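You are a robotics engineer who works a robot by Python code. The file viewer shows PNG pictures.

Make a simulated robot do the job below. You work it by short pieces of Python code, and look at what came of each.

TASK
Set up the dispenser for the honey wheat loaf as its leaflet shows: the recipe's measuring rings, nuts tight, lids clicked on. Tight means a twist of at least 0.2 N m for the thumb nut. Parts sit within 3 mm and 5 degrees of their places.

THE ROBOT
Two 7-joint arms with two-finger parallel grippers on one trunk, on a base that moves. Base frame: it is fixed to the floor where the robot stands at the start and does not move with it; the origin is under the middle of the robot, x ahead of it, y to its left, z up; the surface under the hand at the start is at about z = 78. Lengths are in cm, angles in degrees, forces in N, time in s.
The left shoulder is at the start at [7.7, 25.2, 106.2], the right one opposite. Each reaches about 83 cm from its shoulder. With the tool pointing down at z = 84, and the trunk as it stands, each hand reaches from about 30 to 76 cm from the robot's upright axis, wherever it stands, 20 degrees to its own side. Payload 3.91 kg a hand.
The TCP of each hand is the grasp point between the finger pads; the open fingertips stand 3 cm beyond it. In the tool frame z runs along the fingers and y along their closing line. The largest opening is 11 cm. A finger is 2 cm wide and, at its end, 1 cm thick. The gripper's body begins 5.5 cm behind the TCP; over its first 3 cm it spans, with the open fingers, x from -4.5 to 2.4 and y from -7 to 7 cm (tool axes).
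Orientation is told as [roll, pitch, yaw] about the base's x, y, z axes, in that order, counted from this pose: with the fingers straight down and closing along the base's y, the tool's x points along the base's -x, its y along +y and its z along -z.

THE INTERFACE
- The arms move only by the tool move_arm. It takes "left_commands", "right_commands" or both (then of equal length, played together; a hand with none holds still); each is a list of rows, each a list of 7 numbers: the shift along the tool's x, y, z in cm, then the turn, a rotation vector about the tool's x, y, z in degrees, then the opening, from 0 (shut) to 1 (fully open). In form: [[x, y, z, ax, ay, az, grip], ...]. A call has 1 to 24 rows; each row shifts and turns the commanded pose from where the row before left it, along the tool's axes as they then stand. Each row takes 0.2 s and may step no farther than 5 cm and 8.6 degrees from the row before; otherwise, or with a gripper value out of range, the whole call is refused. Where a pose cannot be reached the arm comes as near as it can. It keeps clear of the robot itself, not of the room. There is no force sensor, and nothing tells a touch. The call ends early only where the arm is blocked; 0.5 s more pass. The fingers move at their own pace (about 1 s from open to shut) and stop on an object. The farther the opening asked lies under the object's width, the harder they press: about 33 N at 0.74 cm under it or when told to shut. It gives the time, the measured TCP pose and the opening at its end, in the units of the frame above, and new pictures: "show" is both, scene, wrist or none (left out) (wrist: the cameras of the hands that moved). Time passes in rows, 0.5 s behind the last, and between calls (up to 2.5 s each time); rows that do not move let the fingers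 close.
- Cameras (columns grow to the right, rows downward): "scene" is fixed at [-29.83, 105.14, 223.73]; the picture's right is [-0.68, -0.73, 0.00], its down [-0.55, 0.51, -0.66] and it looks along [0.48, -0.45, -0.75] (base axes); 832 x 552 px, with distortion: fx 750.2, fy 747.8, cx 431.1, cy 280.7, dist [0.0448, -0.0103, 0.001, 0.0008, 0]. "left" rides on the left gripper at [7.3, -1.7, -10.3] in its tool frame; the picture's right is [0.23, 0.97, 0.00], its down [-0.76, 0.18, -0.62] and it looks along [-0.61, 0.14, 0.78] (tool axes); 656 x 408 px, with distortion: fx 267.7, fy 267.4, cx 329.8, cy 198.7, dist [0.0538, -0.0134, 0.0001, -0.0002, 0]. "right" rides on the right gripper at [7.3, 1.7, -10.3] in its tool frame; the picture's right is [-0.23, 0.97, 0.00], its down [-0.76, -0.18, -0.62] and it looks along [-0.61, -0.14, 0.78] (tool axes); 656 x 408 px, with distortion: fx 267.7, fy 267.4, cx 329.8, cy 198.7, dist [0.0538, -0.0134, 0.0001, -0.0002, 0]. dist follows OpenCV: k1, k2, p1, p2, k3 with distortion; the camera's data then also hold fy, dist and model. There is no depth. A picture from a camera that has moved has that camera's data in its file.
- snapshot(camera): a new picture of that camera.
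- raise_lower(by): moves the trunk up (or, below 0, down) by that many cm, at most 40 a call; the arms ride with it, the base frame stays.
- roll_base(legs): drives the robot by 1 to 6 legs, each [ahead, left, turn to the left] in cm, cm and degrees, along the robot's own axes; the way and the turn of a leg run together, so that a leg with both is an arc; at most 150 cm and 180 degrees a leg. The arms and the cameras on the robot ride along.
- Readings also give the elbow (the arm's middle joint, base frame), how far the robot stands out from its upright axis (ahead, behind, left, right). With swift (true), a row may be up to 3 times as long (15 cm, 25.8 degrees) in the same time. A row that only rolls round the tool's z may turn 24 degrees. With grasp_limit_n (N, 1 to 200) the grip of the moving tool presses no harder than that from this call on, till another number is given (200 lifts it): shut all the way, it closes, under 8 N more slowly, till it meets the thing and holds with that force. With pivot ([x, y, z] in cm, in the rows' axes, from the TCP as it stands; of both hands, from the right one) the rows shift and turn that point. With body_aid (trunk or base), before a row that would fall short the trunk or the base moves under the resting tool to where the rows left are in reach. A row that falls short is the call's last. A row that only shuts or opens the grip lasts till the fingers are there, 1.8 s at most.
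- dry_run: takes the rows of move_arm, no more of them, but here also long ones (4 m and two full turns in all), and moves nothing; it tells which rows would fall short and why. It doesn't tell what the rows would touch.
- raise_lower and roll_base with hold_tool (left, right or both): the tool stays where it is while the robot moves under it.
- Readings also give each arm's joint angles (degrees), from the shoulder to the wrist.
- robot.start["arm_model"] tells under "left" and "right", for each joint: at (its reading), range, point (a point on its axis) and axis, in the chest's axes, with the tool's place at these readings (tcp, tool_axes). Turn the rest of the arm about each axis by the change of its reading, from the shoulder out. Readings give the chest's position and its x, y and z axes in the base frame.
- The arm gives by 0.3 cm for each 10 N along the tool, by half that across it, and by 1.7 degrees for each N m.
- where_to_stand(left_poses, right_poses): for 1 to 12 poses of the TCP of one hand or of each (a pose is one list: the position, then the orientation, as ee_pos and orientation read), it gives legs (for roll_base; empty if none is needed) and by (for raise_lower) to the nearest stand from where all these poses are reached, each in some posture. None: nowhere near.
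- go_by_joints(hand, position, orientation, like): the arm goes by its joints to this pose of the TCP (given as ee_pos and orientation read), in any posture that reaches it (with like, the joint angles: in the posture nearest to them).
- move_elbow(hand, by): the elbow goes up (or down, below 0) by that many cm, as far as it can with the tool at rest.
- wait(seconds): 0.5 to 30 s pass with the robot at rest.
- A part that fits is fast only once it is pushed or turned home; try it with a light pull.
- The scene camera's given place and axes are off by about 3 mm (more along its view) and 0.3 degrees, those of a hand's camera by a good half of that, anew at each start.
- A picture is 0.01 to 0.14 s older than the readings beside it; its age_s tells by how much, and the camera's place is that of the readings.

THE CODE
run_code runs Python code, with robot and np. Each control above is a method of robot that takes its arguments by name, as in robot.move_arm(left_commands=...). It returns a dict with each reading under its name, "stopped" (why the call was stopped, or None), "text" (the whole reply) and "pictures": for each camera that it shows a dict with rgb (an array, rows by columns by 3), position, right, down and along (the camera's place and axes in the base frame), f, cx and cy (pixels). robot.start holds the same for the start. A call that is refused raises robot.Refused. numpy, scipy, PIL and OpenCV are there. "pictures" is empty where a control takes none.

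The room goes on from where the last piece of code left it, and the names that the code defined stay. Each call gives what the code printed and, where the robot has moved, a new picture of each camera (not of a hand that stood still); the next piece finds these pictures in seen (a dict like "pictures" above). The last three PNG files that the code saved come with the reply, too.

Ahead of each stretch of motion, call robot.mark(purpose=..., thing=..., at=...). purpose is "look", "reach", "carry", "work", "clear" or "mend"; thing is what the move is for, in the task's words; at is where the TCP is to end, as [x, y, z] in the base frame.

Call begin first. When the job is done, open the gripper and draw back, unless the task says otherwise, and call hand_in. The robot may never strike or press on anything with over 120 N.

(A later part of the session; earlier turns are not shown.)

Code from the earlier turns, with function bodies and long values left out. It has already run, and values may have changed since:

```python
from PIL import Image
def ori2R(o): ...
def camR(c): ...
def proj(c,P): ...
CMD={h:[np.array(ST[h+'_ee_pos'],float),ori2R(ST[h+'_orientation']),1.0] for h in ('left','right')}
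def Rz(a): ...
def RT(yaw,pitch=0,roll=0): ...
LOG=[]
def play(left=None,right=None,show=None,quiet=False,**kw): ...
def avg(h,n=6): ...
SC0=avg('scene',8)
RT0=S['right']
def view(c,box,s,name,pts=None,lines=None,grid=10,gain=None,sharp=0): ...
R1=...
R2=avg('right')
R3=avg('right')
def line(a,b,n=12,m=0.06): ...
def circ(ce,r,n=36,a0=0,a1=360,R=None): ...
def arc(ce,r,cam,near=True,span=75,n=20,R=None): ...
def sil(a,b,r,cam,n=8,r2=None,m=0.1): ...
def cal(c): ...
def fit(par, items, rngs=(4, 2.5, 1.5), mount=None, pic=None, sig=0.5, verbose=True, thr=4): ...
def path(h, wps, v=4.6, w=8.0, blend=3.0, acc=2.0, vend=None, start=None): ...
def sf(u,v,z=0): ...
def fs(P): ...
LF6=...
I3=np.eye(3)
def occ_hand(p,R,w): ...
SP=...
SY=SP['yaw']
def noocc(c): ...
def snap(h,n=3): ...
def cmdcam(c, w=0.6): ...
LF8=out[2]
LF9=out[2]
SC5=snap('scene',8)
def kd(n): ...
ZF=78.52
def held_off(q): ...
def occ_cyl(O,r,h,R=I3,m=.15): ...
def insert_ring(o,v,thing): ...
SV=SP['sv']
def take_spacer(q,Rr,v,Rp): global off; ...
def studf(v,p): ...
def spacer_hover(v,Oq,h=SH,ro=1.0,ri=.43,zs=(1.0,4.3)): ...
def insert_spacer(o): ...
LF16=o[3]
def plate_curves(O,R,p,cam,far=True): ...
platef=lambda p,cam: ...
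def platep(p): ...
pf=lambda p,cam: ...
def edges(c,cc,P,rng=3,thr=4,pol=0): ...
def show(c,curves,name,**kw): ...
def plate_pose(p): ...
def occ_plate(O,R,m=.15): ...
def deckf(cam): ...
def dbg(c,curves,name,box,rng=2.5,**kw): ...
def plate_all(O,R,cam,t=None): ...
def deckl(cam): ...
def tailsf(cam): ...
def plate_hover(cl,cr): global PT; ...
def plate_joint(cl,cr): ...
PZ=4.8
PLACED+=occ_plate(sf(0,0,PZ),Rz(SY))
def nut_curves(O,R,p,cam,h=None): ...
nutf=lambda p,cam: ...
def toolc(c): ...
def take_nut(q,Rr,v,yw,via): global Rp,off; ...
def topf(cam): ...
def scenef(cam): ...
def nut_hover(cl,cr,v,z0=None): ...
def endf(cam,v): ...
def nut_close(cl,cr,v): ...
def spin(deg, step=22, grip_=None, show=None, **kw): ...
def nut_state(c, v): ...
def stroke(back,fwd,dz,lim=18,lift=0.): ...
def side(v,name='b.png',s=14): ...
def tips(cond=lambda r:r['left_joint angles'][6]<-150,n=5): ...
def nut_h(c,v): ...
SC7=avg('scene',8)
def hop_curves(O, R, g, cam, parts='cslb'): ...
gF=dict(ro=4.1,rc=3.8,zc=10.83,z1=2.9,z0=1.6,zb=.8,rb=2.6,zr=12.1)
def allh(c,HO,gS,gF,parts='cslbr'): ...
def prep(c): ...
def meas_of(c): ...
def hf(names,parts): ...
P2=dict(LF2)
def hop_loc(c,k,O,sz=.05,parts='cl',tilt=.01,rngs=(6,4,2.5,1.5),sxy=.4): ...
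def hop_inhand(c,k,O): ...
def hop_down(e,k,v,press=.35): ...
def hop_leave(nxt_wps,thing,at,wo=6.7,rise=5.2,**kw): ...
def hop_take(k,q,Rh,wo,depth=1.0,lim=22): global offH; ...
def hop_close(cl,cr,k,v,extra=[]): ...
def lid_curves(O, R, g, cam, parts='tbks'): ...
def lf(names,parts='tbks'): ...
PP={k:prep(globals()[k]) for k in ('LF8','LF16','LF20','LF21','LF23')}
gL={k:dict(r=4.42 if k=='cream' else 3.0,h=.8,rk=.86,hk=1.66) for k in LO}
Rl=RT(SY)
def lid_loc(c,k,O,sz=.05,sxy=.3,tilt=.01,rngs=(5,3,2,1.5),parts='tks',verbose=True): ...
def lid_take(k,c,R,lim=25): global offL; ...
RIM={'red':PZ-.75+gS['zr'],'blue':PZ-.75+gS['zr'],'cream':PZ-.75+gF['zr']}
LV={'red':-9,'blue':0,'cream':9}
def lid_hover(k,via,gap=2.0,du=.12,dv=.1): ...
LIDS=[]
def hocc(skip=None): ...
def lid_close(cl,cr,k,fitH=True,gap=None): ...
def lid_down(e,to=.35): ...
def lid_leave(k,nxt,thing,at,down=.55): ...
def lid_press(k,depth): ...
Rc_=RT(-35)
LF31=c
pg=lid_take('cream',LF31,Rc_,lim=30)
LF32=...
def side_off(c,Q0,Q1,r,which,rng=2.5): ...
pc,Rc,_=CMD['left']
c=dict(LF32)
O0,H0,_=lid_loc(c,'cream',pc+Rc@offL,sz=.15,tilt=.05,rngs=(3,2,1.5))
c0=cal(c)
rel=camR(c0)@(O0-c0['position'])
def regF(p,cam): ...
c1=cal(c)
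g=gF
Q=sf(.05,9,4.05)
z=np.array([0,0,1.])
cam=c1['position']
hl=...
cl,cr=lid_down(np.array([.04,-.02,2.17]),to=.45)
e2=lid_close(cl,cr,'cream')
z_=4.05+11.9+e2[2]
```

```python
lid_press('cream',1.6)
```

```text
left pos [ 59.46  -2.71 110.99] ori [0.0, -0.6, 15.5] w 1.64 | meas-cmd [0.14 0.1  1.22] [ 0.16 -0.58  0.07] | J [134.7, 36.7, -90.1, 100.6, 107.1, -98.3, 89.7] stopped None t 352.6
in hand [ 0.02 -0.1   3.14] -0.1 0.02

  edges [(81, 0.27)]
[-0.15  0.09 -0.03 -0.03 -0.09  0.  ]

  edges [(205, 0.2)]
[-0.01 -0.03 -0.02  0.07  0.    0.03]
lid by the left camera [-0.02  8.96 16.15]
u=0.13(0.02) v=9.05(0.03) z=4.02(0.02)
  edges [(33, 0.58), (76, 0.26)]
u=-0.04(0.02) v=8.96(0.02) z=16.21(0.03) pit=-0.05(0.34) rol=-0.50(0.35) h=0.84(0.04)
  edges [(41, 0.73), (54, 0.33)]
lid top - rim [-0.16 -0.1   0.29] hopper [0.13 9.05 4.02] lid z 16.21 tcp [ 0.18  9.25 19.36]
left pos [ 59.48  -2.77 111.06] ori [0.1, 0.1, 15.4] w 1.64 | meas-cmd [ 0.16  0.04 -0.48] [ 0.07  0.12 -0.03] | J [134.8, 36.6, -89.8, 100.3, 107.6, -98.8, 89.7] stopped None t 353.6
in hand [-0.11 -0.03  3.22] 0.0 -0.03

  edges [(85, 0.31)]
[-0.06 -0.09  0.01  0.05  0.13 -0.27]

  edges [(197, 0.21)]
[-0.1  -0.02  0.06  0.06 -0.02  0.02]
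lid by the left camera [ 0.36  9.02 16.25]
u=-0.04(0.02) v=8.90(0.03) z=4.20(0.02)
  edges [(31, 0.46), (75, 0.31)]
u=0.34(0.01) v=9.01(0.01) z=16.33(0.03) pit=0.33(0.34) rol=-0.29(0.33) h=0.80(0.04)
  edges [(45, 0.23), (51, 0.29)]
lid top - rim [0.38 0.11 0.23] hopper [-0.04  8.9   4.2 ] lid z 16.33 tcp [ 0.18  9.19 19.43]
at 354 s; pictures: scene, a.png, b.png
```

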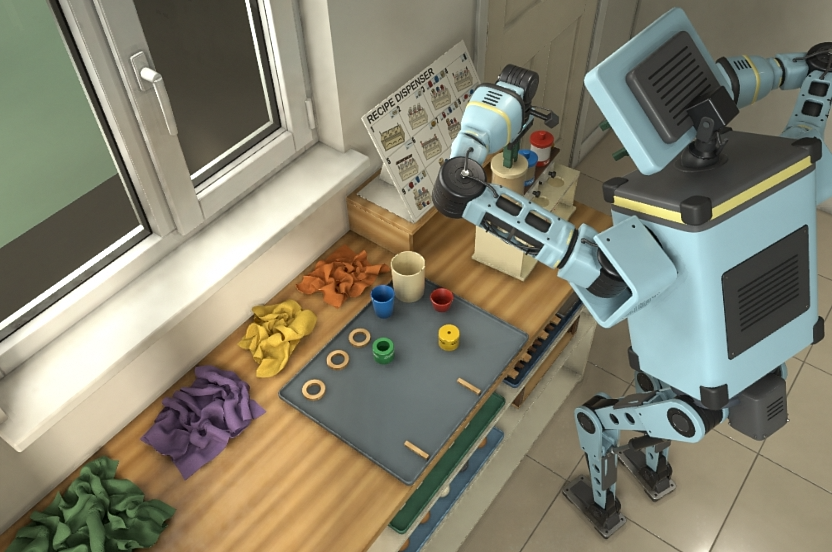

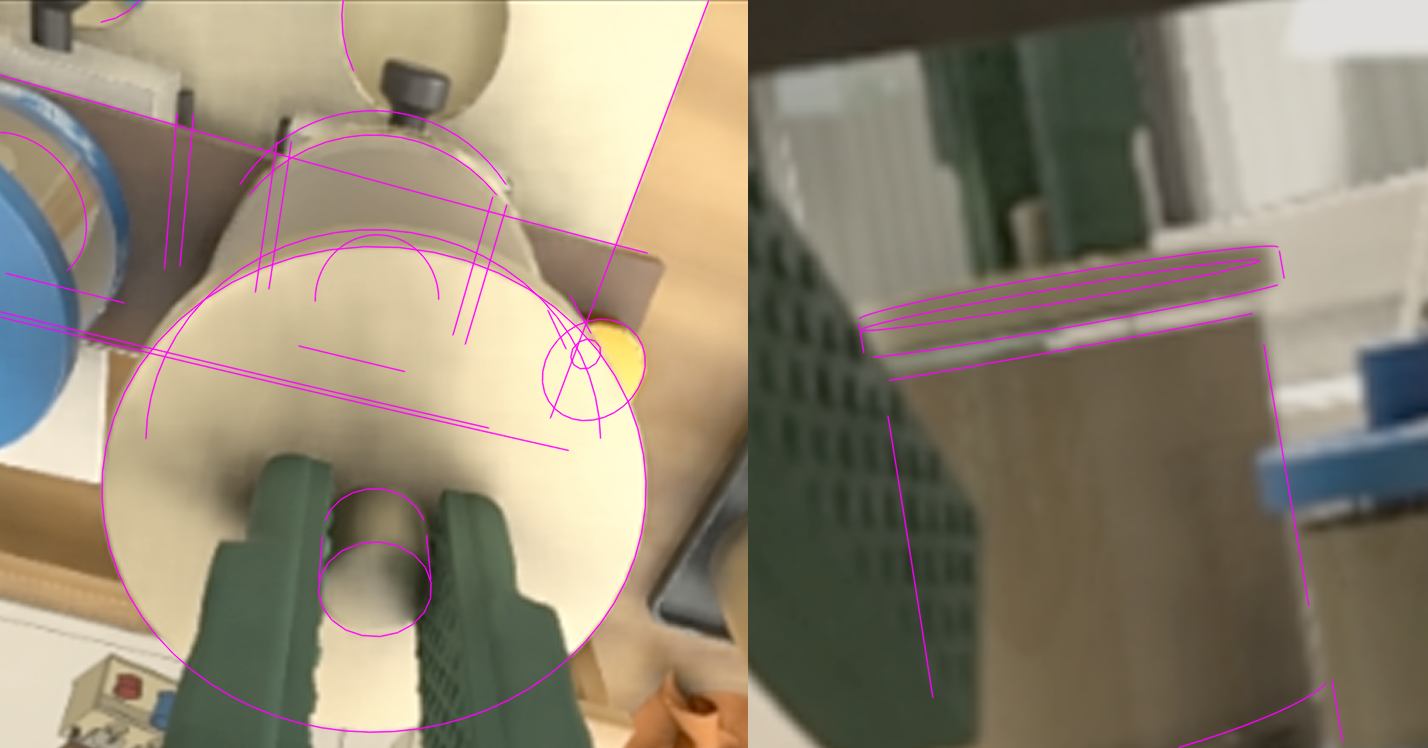

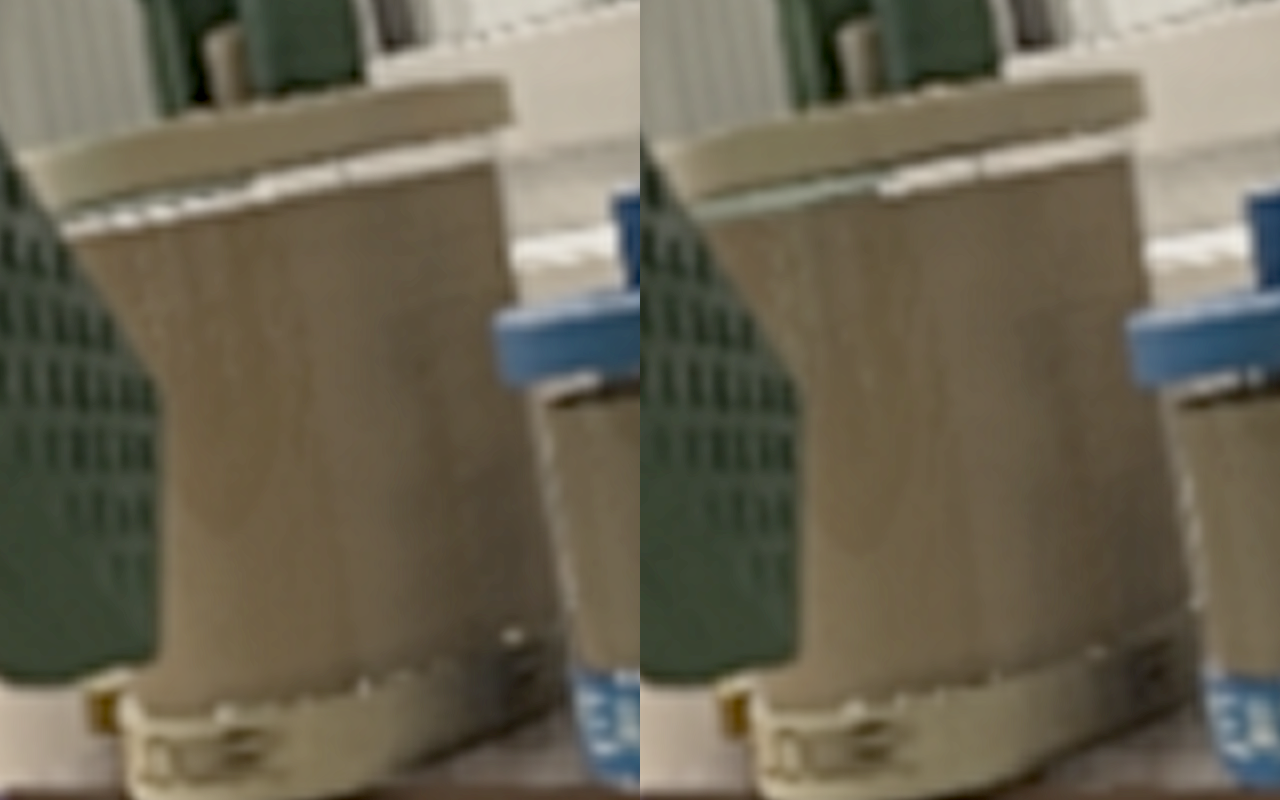

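```python
A=snap('right',8); pc=CMD['left'][0].copy()
play(left=path('left',[(pc+[0,0,.25],Rl,0,.3)],acc=.5,vend=.25))
cl,cr=snap('left',6),snap('right',8); e4=lid_close(cl,cr,'cream',fitH=False); x,y=proj(cr,sf(0,9,10.9)).astype(int)
Image.fromarray(np.hstack([view(c,(x-40,y-52,x+40,y+48),8,None,grid=0,gain=.7,sharp=.5)[::-1,::-1] for c in (A,cr)])).save('a.png')
```

```text
left pos [ 59.45  -2.86 111.44] ori [0.1, 0.0, 15.4] w 1.64 | meas-cmd [ 0.13 -0.05 -0.35] [ 0.1   0.03 -0.03] | J [135.1, 36.5, -89.6, 100.0, 107.8, -99.2, 89.6] stopped None t 354.0
in hand [-0.11 -0.03  3.22] 0.02 -0.03

  edges [(87, 0.45)]
[-0.01 -0.12  0.01  0.05  0.11 -0.2 ]

  edges [(195, 0.2)]
[-0.09 -0.01  0.07  0.04 -0.03  0.02]
lid by the left camera [ 0.35  9.   16.56]
u=-0.03(0.02) v=8.92(0.03) z=4.54(0.02)
  edges [(32, 0.8), (68, 0.36)]
u=0.34(0.01) v=9.00(0.01) z=16.64(0.02) pit=0.35(0.31) rol=-0.31(0.32) h=0.80(0.03)
  edges [(46, 0.24), (53, 0.29)]
lid top - rim [0.37 0.07 0.21] hopper [-0.03  8.92  4.54] lid z 16.64 tcp [ 0.13  9.11 19.81]
at 354 s; pictures: scene, left, a.png
```

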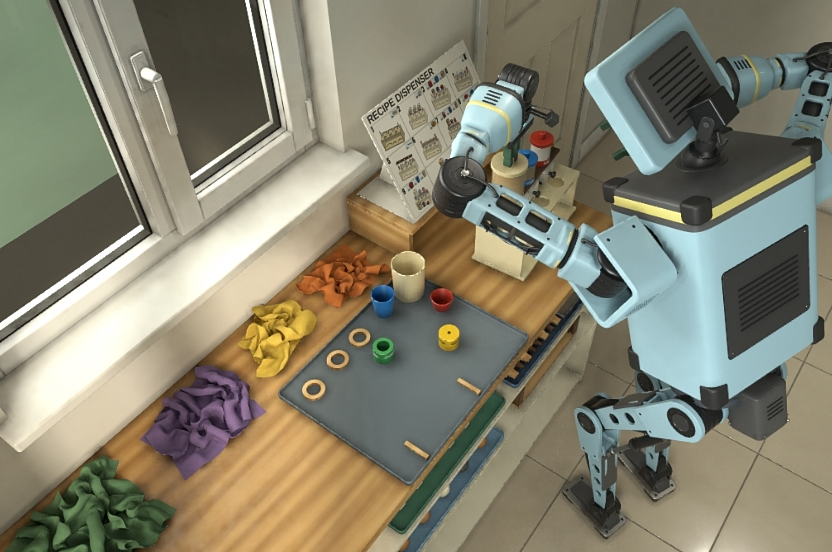

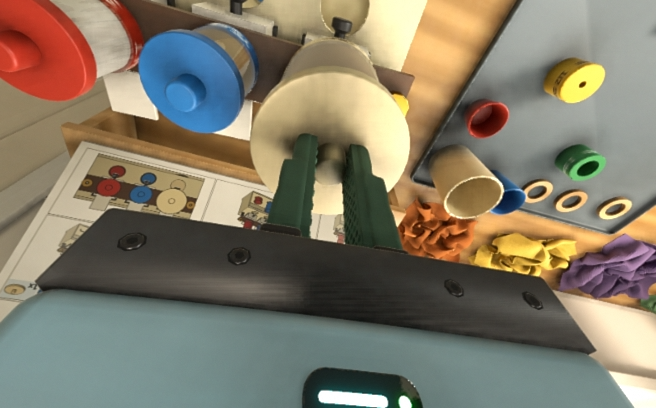

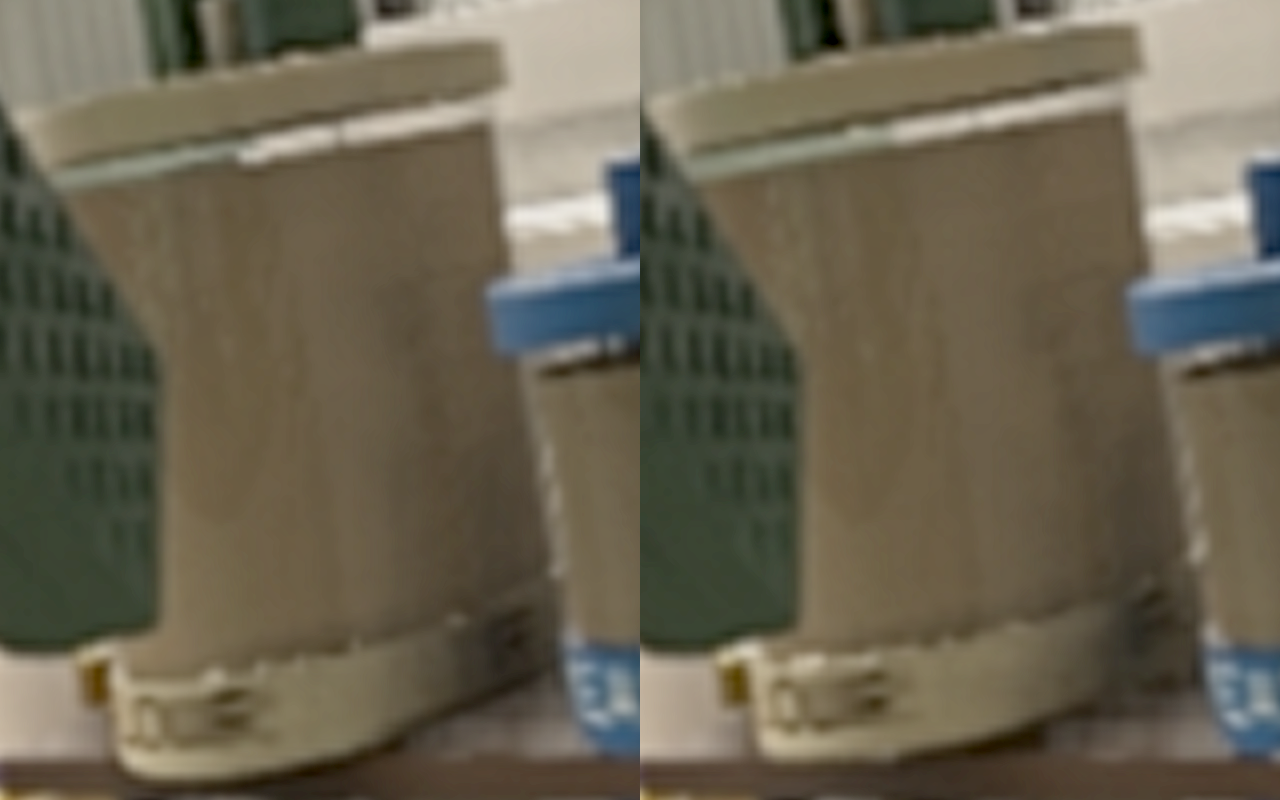

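```python
p0=CMD['left'][0]-[0,0,.85]; robot.mark(purpose='carry',thing='flour hopper back onto its seat',at=p0.tolist())
play(left=path('left',[(p0,Rl,0,.4)],acc=.5,vend=.25)); LIDS.append('cream')
cl,cr=snap('left',6),snap('right',8); e4=lid_close(cl,cr,'cream',fitH=False); LF33=cl
Image.fromarray(np.vstack([np.hstack([RT0['rgb'],R1['rgb']]),np.hstack([R2['rgb'],R3['rgb']])])[::-1,::-1]).save('a.png')
SC8=avg('scene',8); SC8['cam']='scene'; view(SC8,(460,120,620,290),6,'b.png',sharp=.5,grid=20)
Image.fromarray(np.vstack([np.hstack([LF6['rgb'],LF8['rgb']]),np.hstack([LF9['rgb'],LF16['rgb']])])[::-1,::-1]).save('c.png')
```

```text
left pos [ 59.42  -2.87 111.01] ori [0.0, -0.3, 15.5] w 1.64 | meas-cmd [ 0.1  -0.06  0.07] [ 0.08 -0.29  0.07] | J [134.5, 36.7, -89.7, 100.7, 107.1, -98.6, 89.8] stopped None t 354.8
in hand [ 0.06 -0.11  3.1 ] -0.1 0.06

  edges [(80, 0.25)]
[-0.09  0.05 -0.02 -0.01 -0.02 -0.08]

  edges [(197, 0.19)]
[-0.07 -0.01  0.04  0.06 -0.01  0.01]
lid by the left camera [ 0.01  8.94 16.27]
u=-0.08(0.02) v=8.94(0.03) z=4.06(0.02)
  edges [(30, 0.52), (76, 0.24)]
u=-0.02(0.02) v=8.94(0.02) z=16.29(0.03) pit=-0.30(0.39) rol=-0.14(0.37) h=0.80(0.05)
  edges [(42, 0.71), (18, 0.18)]
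lid top - rim [0.06 0.   0.33] hopper [-0.08  8.94  4.06] lid z 16.29 tcp [ 0.1   9.11 19.38]
at 355 s; pictures: scene, left, a.png, b.png, c.png
```

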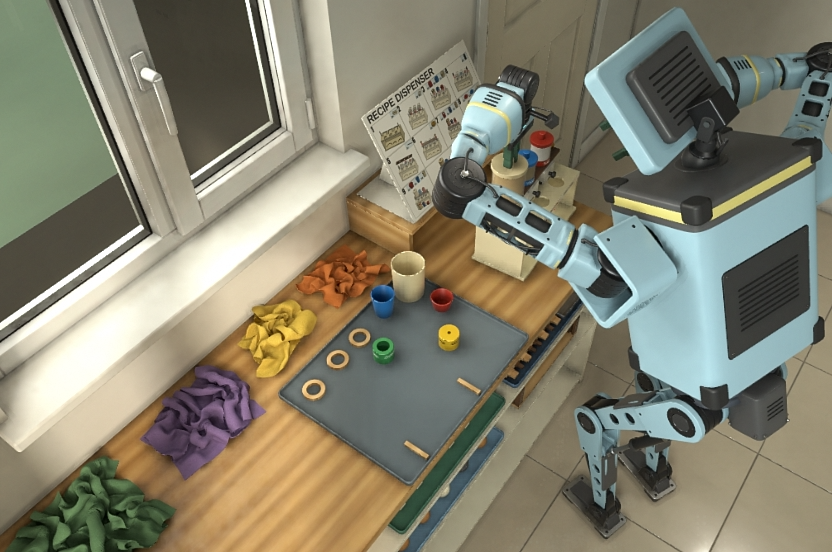

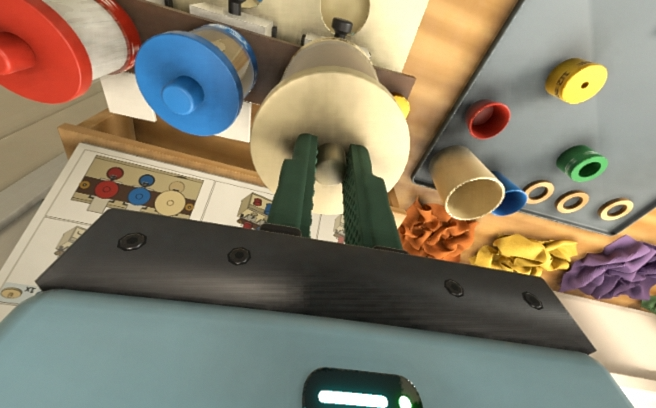

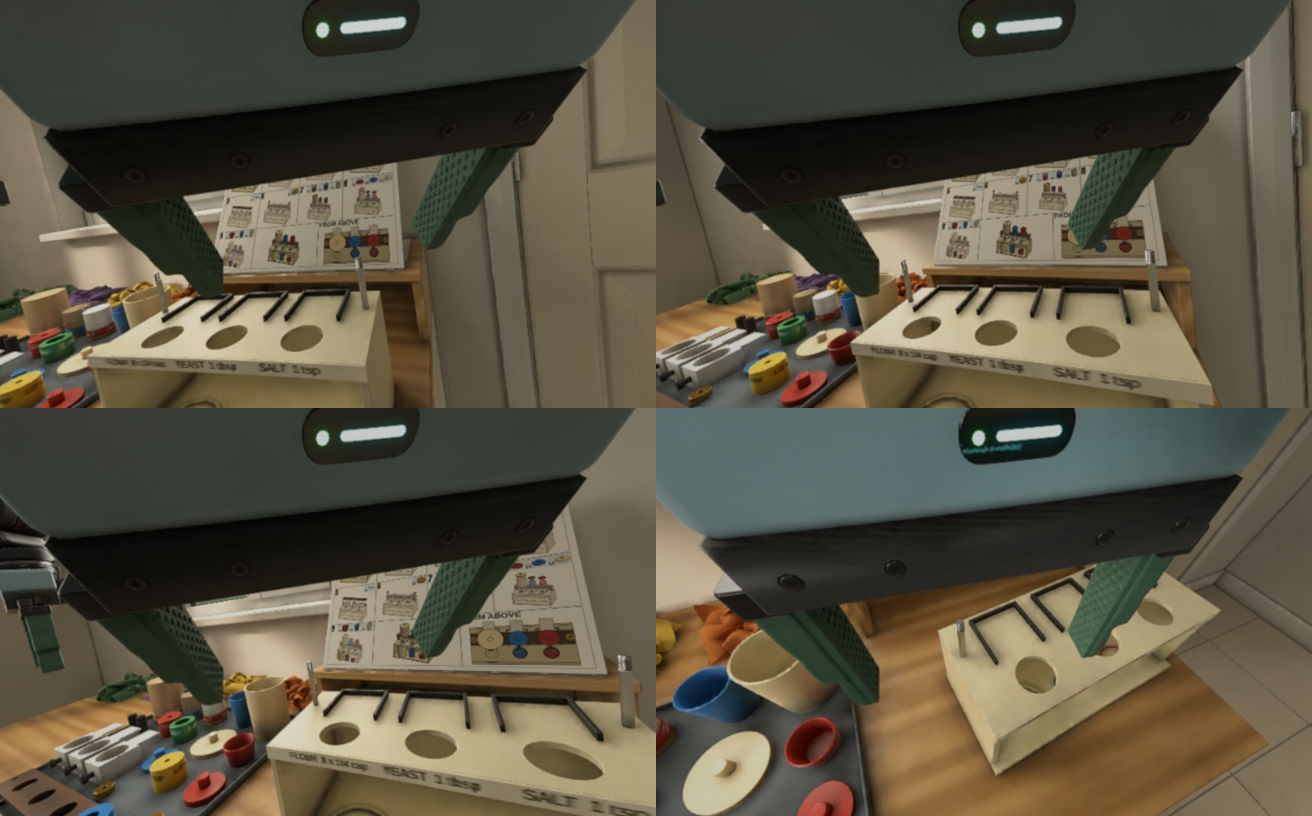

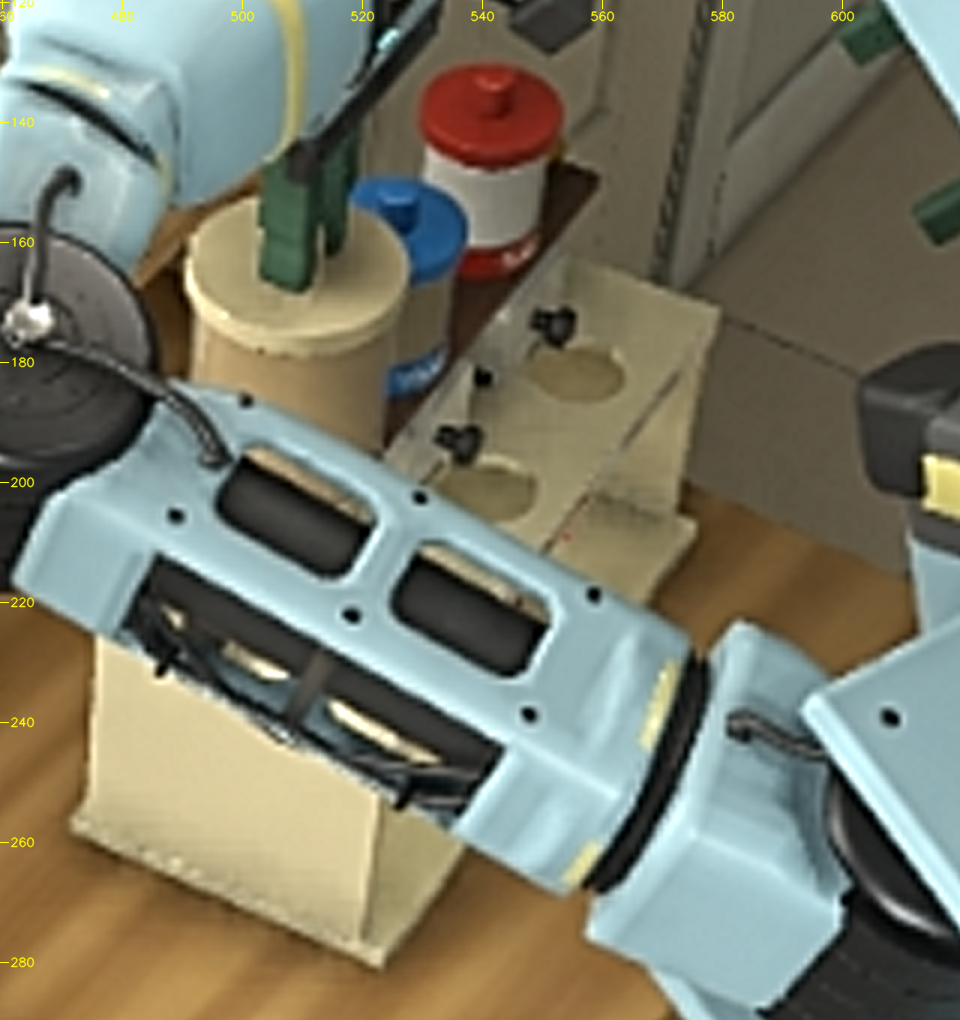

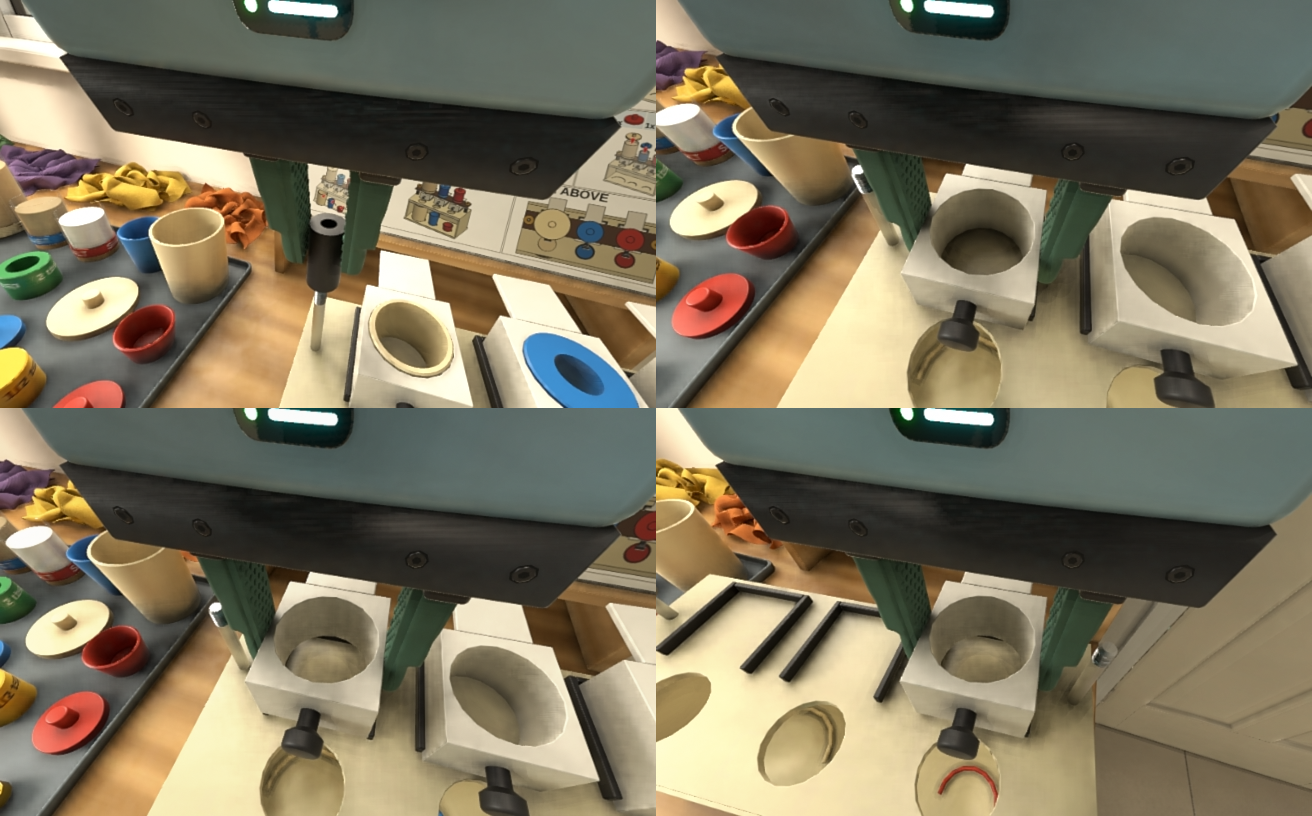

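```python
CO={'cream':np.array([65.1,25.06]),'blue':np.array([64.31,34.09]),'red':np.array([55.9,22.26])}
gC={'cream':dict(rt=3.75,rb=3.4,h=10.1),'blue':dict(rt=2.7,rb=2.0,h=6.9),'red':dict(rt=2.7,rb=2.0,h=3.6)}
def cup_curves(O,R,g,cam,parts='tisb'):
    z=R[:,2]; T=O+z*g['h']; L=[]; d=(np.array(cam)-O)@R; D=np.hypot(d[0],d[1])
    if 't' in parts: L.append(circ(T,g['rt'],50,R=R))
    if 'i' in parts: L.append(arc(T,g['rt']-g.get('w',.25),cam,True,80,20,R))
    rr=g['rb']+(g['rt']-g['rb'])*d[2]/g['h']
    if 's' in parts and D>abs(rr)*1.15: L+=sil(O,T,g['rb'],cam,12,r2=g['rt'])
    if 'b' in parts and D>abs(rr)*1.15: L.append(arc(O,g['rb'],cam,True,np.degrees(np.arccos(rr/D))*.8,20,R))
    return L
def cf(names,parts='tsb'):
    return lambda p,cam:sum([cup_curves(np.array([p[k+'x'],p[k+'y'],ZF]),I3,{n:p[k+n] for n in ('rt','rb','h')},cam,parts) for k in names],[])
par={}
for k in CO: par.update({k+'x':(CO[k][0],.3),k+'y':(CO[k][1],.3),k+'rt':(gC[k]['rt'],.2),k+'rb':(gC[k]['rb'],.3),k+'h':(gC[k]['h'],.3)})
PQ={k:prep(globals()[k]) for k in ('LF8','LF9','LF16','LF32','LF33','LF30','LF31')}
for k in ('LF32','LF33','LF30','LF31'): PQ[k]['d']=np.zeros(6)
SC8['d']=SC7['d'].copy(); RT0_=dict(RT0); R1_=dict(R1)
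items=[(PQ['LF16'],cf(['cream','red'])),(PQ['LF9'],cf(['red'])),(PQ['LF33'],cf(['cream','red'])),(PQ['LF31'],cf(['red'])),(P2,cf(['cream','blue','red'])),(SC8,cf(['cream','blue','red'])),(R1_,cf(['cream','red'])),(RT0_,cf(['red','blue'],'t')),(PP['LF23'],cf(['blue'],'sb'))]
CP=fit(par,items,rngs=(5,3,2,1.5),pic=lambda c:(.1,.1) if c is not SC8 else (.05,.03))
for k in CO: CO[k]=np.array([CP[k+'x'],CP[k+'y']]); gC[k]={n:CP[k+n] for n in ('rt','rb','h')}
al=lambda c:cf(list(CO))(CP,cal(c)['position'])
Image.fromarray(np.hstack([show(SC8,al(SC8),None,s=7,box=(365,245,465,330),grid=0),show(PQ['LF16'],al(PQ['LF16']),None,s=3.5,box=(400,40,560,210),grid=0)[::-1,::-1]])).save('a.png')
Image.fromarray(np.hstack([show(P2,al(P2),None,s=5,box=(270,115,420,255),grid=0),show(PQ['LF33'],al(PQ['LF33']),None,s=5,box=(420,90,550,230),grid=0)])).save('b.png')
```

```text
creamx=65.17(0.05) creamy=25.11(0.05) creamrt=4.10(0.02) creamrb=3.87(0.02) creamh=10.56(0.03) bluex=64.36(0.05) bluey=34.13(0.05) bluert=2.69(0.02) bluerb=2.24(0.03) blueh=6.99(0.05) redx=56.00(0.04) redy=22.25(0.05) redrt=2.62(0.01) redrb=2.20(0.02) redh=3.55(0.03)
  edges [(182, 0.39), (86, 0.33), (183, 0.39), (57, 0.32), (247, 0.26), (282, 0.24), (171, 0.29), (99, 0.44), (36, 0.27)]
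at 355 s; pictures: a.png, b.png
```

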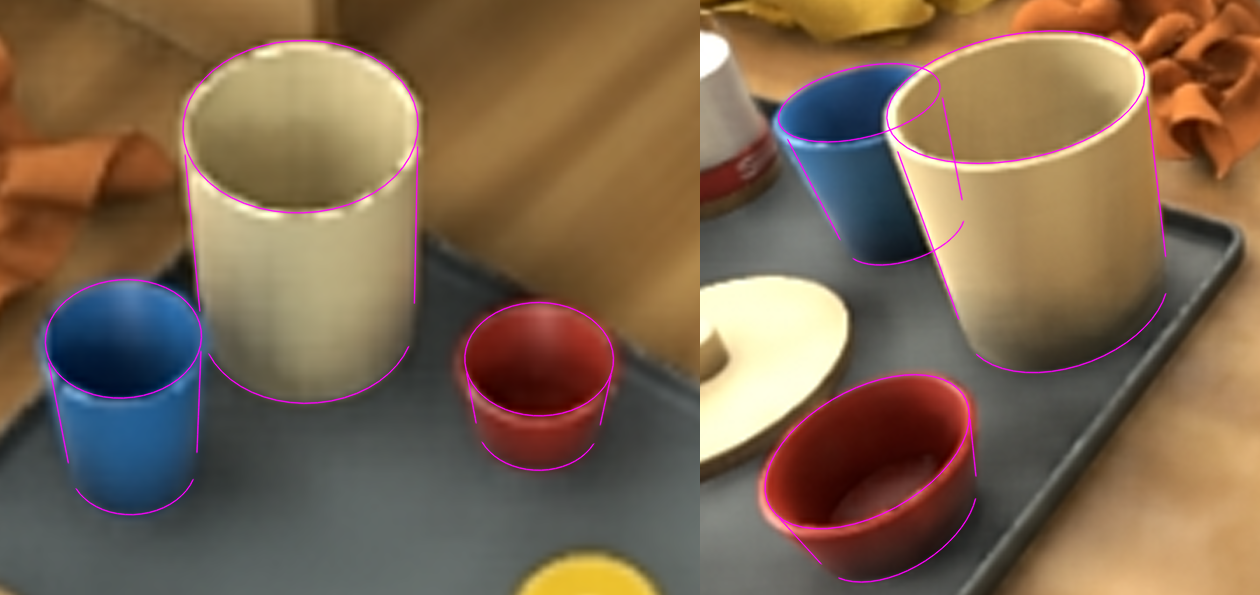

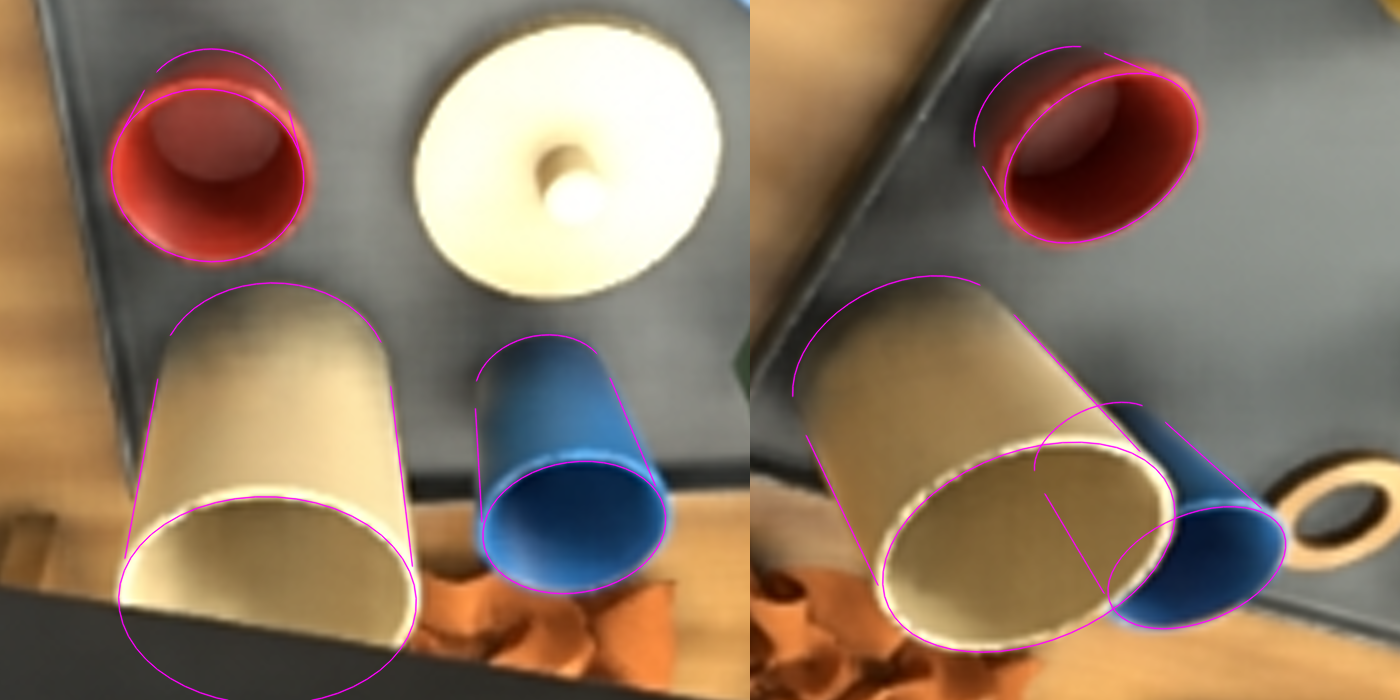

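```python
def cup_curves(O,R,g,cam,parts='tsb'):
    z=R[:,2]; T=O+z*(g['h']-.1); L=[]; d=(np.array(cam)-O)@R; D=np.hypot(d[0],d[1])
    if 't' in parts: L.append(arc(T,g['rt'],cam,False,100,36,R)); L.append(arc(O+z*(g['h']-.05),g['rt']-g['w'],cam,True,70,20,R))
    rs_=g['rs']; rr=g['rb']+(rs_-g['rb'])*d[2]/g['h']
    if 's' in parts and D>abs(rr)*1.15: L+=sil(O,T,g['rb'],cam,12,r2=rs_,m=.15)
    if 'b' in parts and D>abs(rr)*1.15: L.append(arc(O,g['rb'],cam,True,np.degrees(np.arccos(rr/D))*.8,20,R))
    return L
def cf(names,parts='tsb'):
    return lambda p,cam:sum([cup_curves(np.array([p[k+'x'],p[k+'y'],ZF]),I3,dict({n:p[k+n] for n in ('rt','rb','h','rs')},w=p['w']),cam,parts) for k in names],[])
par={'w':(.35,.08)}
for k,(rt,rb,h) in dict(cream=(4.25,3.87,10.45),blue=(2.9,2.24,6.87),red=(2.85,2.2,3.43)).items(): par.update({k+'x':(CO[k][0],.2),k+'y':(CO[k][1],.2),k+'rt':(rt,.15),k+'rs':(rt-.1,.15),k+'rb':(rb,.2),k+'h':(h,.2)})
items=[(PQ['LF16'],cf(['cream','red'])),(PQ['LF9'],cf(['red'])),(PQ['LF33'],cf(['cream','red'])),(PQ['LF31'],cf(['red'])),(P2,cf(['cream','blue','red'])),(SC8,cf(['cream','blue','red'])),(R1_,cf(['cream','red'])),(RT0_,cf(['red','blue'],'t')),(PP['LF23'],cf(['blue'],'sb'))]
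CP=fit(par,items,rngs=(2,1.5,1.2),pic=lambda c:(.1,.1) if c is not SC8 else (.05,.03))
for k in CO: CO[k]=np.array([CP[k+'x'],CP[k+'y']]); gC[k]=dict({n:CP[k+n] for n in ('rt','rb','h','rs')},w=CP['w'])
al=lambda c:cf(list(CO))(CP,cal(c)['position'])
Image.fromarray(np.hstack([show(P2,al(P2),None,s=5,box=(270,115,420,255),grid=0),show(PQ['LF16'],al(PQ['LF16']),None,s=4.12,box=(400,40,560,210),grid=0)[:700][::-1,::-1]])).save('a.png')
def comp(p,cam):
    zf,zt=p['zf'],p['zt']; f,s=p['bf'],p['bw']
    return [line(sf(f,s,zf),sf(f,-s,zf),40),line(sf(f,s,zt),sf(f,-s,zt),40),line(sf(f,s,zt),sf(p['bb'],s,zt),16),line(sf(-9.03,15.94,zf),sf(-9.03,15.94,-.3),16),line(sf(-9.03,-p['wi'],zf),sf(-9.03,-p['wi'],-2),16),line(sf(-9.03,-p['wi'],zf),sf(-5,-p['wi'],zf),8)]
c0_=dict(zf=-12.8,zt=-13.5,bf=-10.0,bw=16.5,bb=5,wi=15.4)
SC9=seen['scene'] if False else SC7
Image.fromarray(np.vstack([show(RT0,comp(c0_,0),None,s=4.5,box=(110,30,380,170),grid=10)[::-1,::-1]])).save('b.png')
Image.fromarray(np.hstack([show(SC5,comp(c0_,0),None,s=6,box=(470,160,590,290),grid=10),show(SC0,comp(c0_,0),None,s=6,box=(470,160,590,290),grid=10)])).save('c.png')
```

```text
w=0.32(0.02) creamx=65.14(0.05) creamy=25.10(0.05) creamrt=4.22(0.02) creamrs=4.23(0.03) creamrb=3.80(0.03) creamh=10.55(0.04) bluex=64.38(0.05) bluey=34.15(0.05) bluert=2.90(0.02) bluers=2.90(0.04) bluerb=2.19(0.03) blueh=6.96(0.05) redx=55.98(0.04) redy=22.26(0.04) redrt=2.79(0.01) redrs=2.74(0.02) redrb=2.15(0.02) redh=3.48(0.03)
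  edges [(192, 0.18), (91, 0.23), (194, 0.22), (66, 0.22), (258, 0.22), (300, 0.12), (179, 0.27), (110, 0.42), (41, 0.16)]
at 355 s; pictures: a.png, b.png, c.png
```

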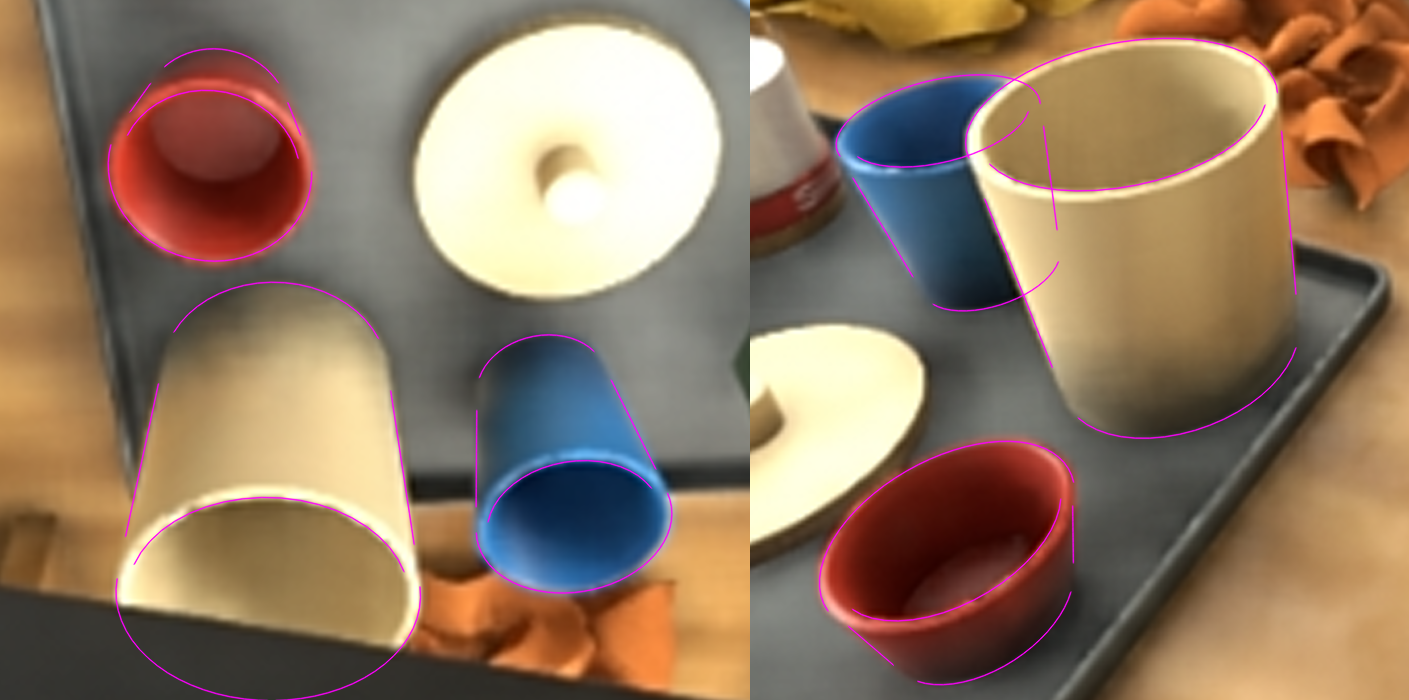

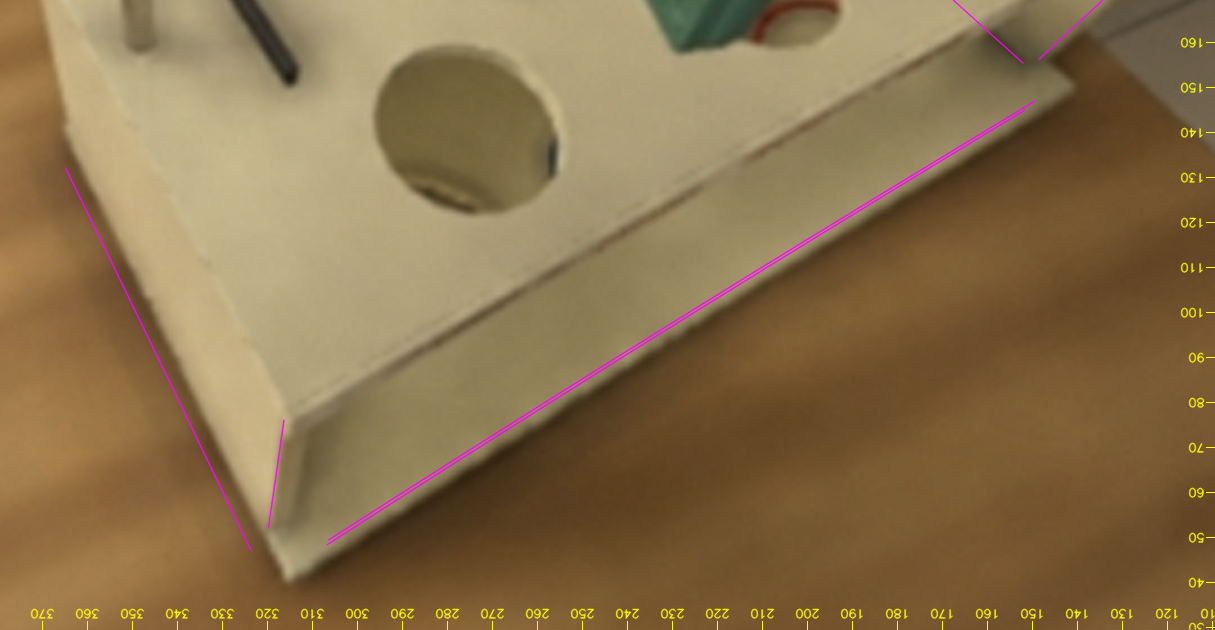

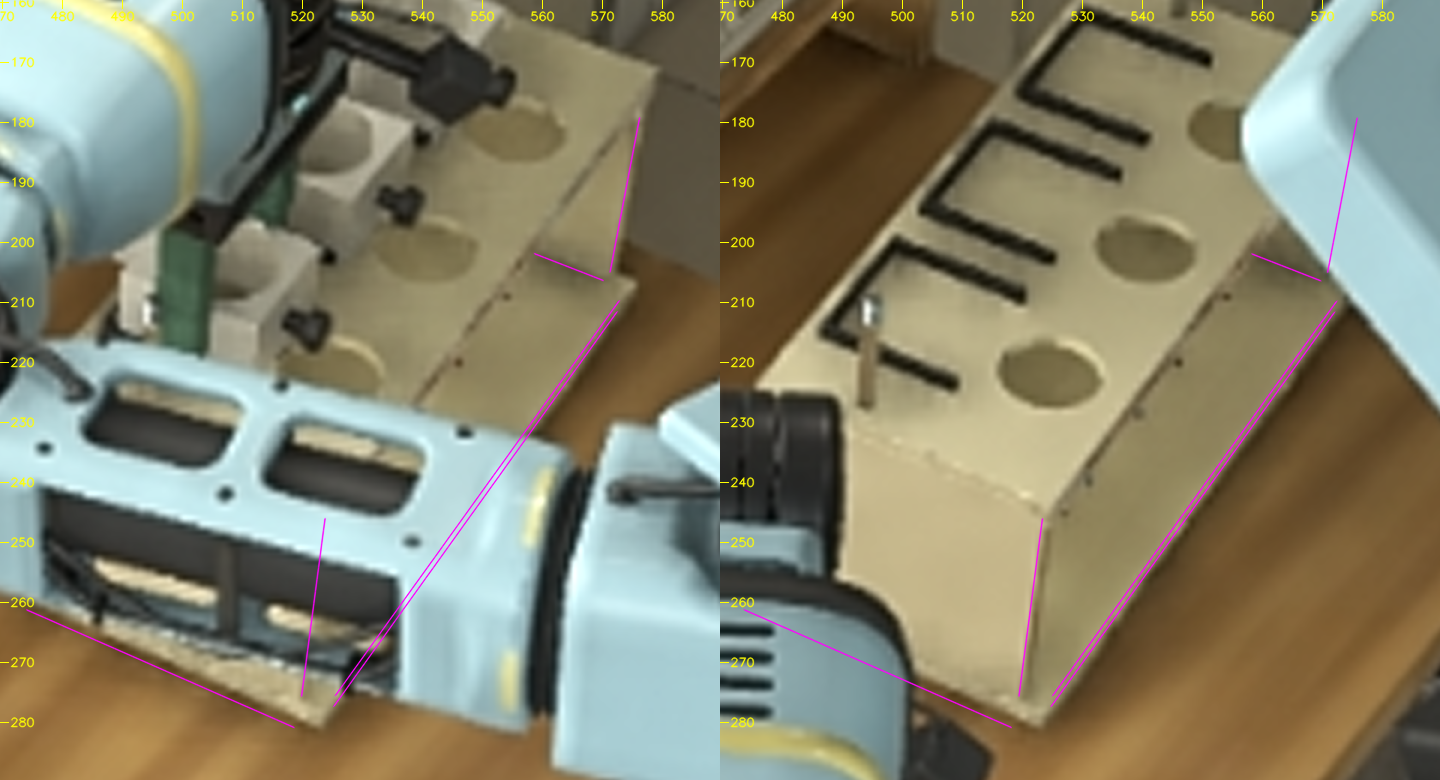

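```python
def compS(p,cam):
    zf,zt=p['zf'],p['zt']; f,s,b=p['bf'],p['bw'],p['bb']; cl_=fs(cam); L=[]
    L.append(line(sf(f,s,zt if cl_[0]<f-3 else zf),sf(f,-s,zt if cl_[0]<f-3 else zf),40))
    if cl_[1]>s: L.append(line(sf(f,s,zt),sf(b,s,zt),16)); L.append(line(sf(f,s,zf),sf(b,s,zf),16)); L.append(line(sf(f,-s,zf),sf(-9.2,-s,zf),5))
    return L
SCa=dict(SC7); SCb=avg('scene',8); SCb['cam']='scene'; SCb['d']=SC7['d'].copy()
Lp=[r for r in LOG if r.get('pictures') and 'scene' in r['pictures']]; print(len(Lp))
def lp(t):
    r=[r for r in LOG if r.get('pictures') and 'left' in r['pictures'] and abs(r['clock']-t)<.05][0]; p=dict(r['pictures']['left']); p['cam']='left'; p['st']=r; p['cmd']=[np.array(r['left_ee_pos']),ori2R(r['left_orientation']),0]; return p
print([ (r['clock']) for r in LOG if r.get('pictures') and 'left' in r['pictures']])
ps=[lp(320.2),lp(323.2),lp(335.1),lp(339.8),lp(350.6),prep(LF6),prep(LF8),prep(LF9)]
for p in ps[:5]:
    p['occ']=[o_ for o_ in PLACED if not(o_[0]=='box' and o_[4][1]>15)]+occ_plate(sf(0,0,PZ),Rz(SY),-.08)+sum([occ_cyl(sf(0,LV[k],RIM[k]+2.9),gL[k]['r']+.1,RIM[k]+2.9-PZ,m=.1) for k in LV],[])+occ_hand(*p['cmd'][:2],1.7)
    fit({},[(p,lambda q,cam:topf(cam)+[circ(sf(SP['hu'],k*9,0),SP['hr'],40) for k in (1,0,-1)]+[line(sf(-9,s*SP['dw'],0),sf(4.4,s*SP['dw'],0),30) for s in (1,-1)])],rngs=(4,2.5,1.5,1.2),pic=(.15,.12),thr=3); print(p['d'])
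ims=[]
for p,v in zip(ps,(-9,-9,0,0,9,-9,9,9)):
    x,y=proj(cal(p),sf(-5.7,v,-3)).astype(int); x0,y0=x-40,max(y-40,0)
    ims.append(show(p,[circ(sf(-5.7,v,z),r,50) for z,r in ((-12.6,2.3 if v<9 else 3.9),)],None,s=4.4,box=(x0,y0,x0+80,y0+80),grid=0))
Image.fromarray(np.vstack([np.hstack(ims[:4]),np.hstack(ims[4:])])).save('a.png')
Image.fromarray(np.vstack([show(c,[circ(sf(-5.7,9,-12.6),3.9,50),circ(sf(-5.7,0,-12.6),2.3,50)],None,s=5,box=(250,0,500,70),grid=0,gain=.6)[::-1,::-1] for c in (R1,R2,R3)])).save('b.png')
```

```text
4
[16.9, 22.5, 23.4, 33.4, 37.5, 44.4, 45.3, 57.3, 58.1, 62.0, 67.2, 68.3, 72.9, 79.0, 85.8, 92.9, 100.3, 107.9, 110.2, 116.1, 123.0, 125.4, 129.9, 138.2, 139.0, 140.3, 141.4, 146.1, 152.8, 153.5, 154.5, 155.4, 159.2, 167.1, 175.1, 183.4, 191.8, 200.0, 208.2, 211.9, 219.3, 220.3, 226.1, 227.4, 230.9, 239.2, 247.2, 255.5, 263.7, 271.1, 274.2, 278.4, 279.7, 287.0, 293.8, 295.1, 300.7, 308.0, 309.4, 314.5, 320.2, 321.4, 322.2, 323.2, 329.0, 335.1, 336.1, 337.6, 338.8, 339.8, 345.4, 350.6, 351.7, 352.6, 353.6]

  edges [(140, 0.41)]
[ 0.1  -0.04 -0.15  0.1   0.08 -0.18]

  edges [(141, 0.31)]
[ 0.03  0.05 -0.03  0.07  0.13 -0.32]

  edges [(103, 0.26)]
[-0.01 -0.03 -0.03  0.04  0.1  -0.16]

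  edges [(112, 0.2)]
[ 0.04 -0.1  -0.04  0.06  0.17 -0.22]

  edges [(56, 0.39)]
[ 0.03 -0.07 -0.08  0.03  0.02 -0.06]
at 355 s; pictures: a.png, b.png
```

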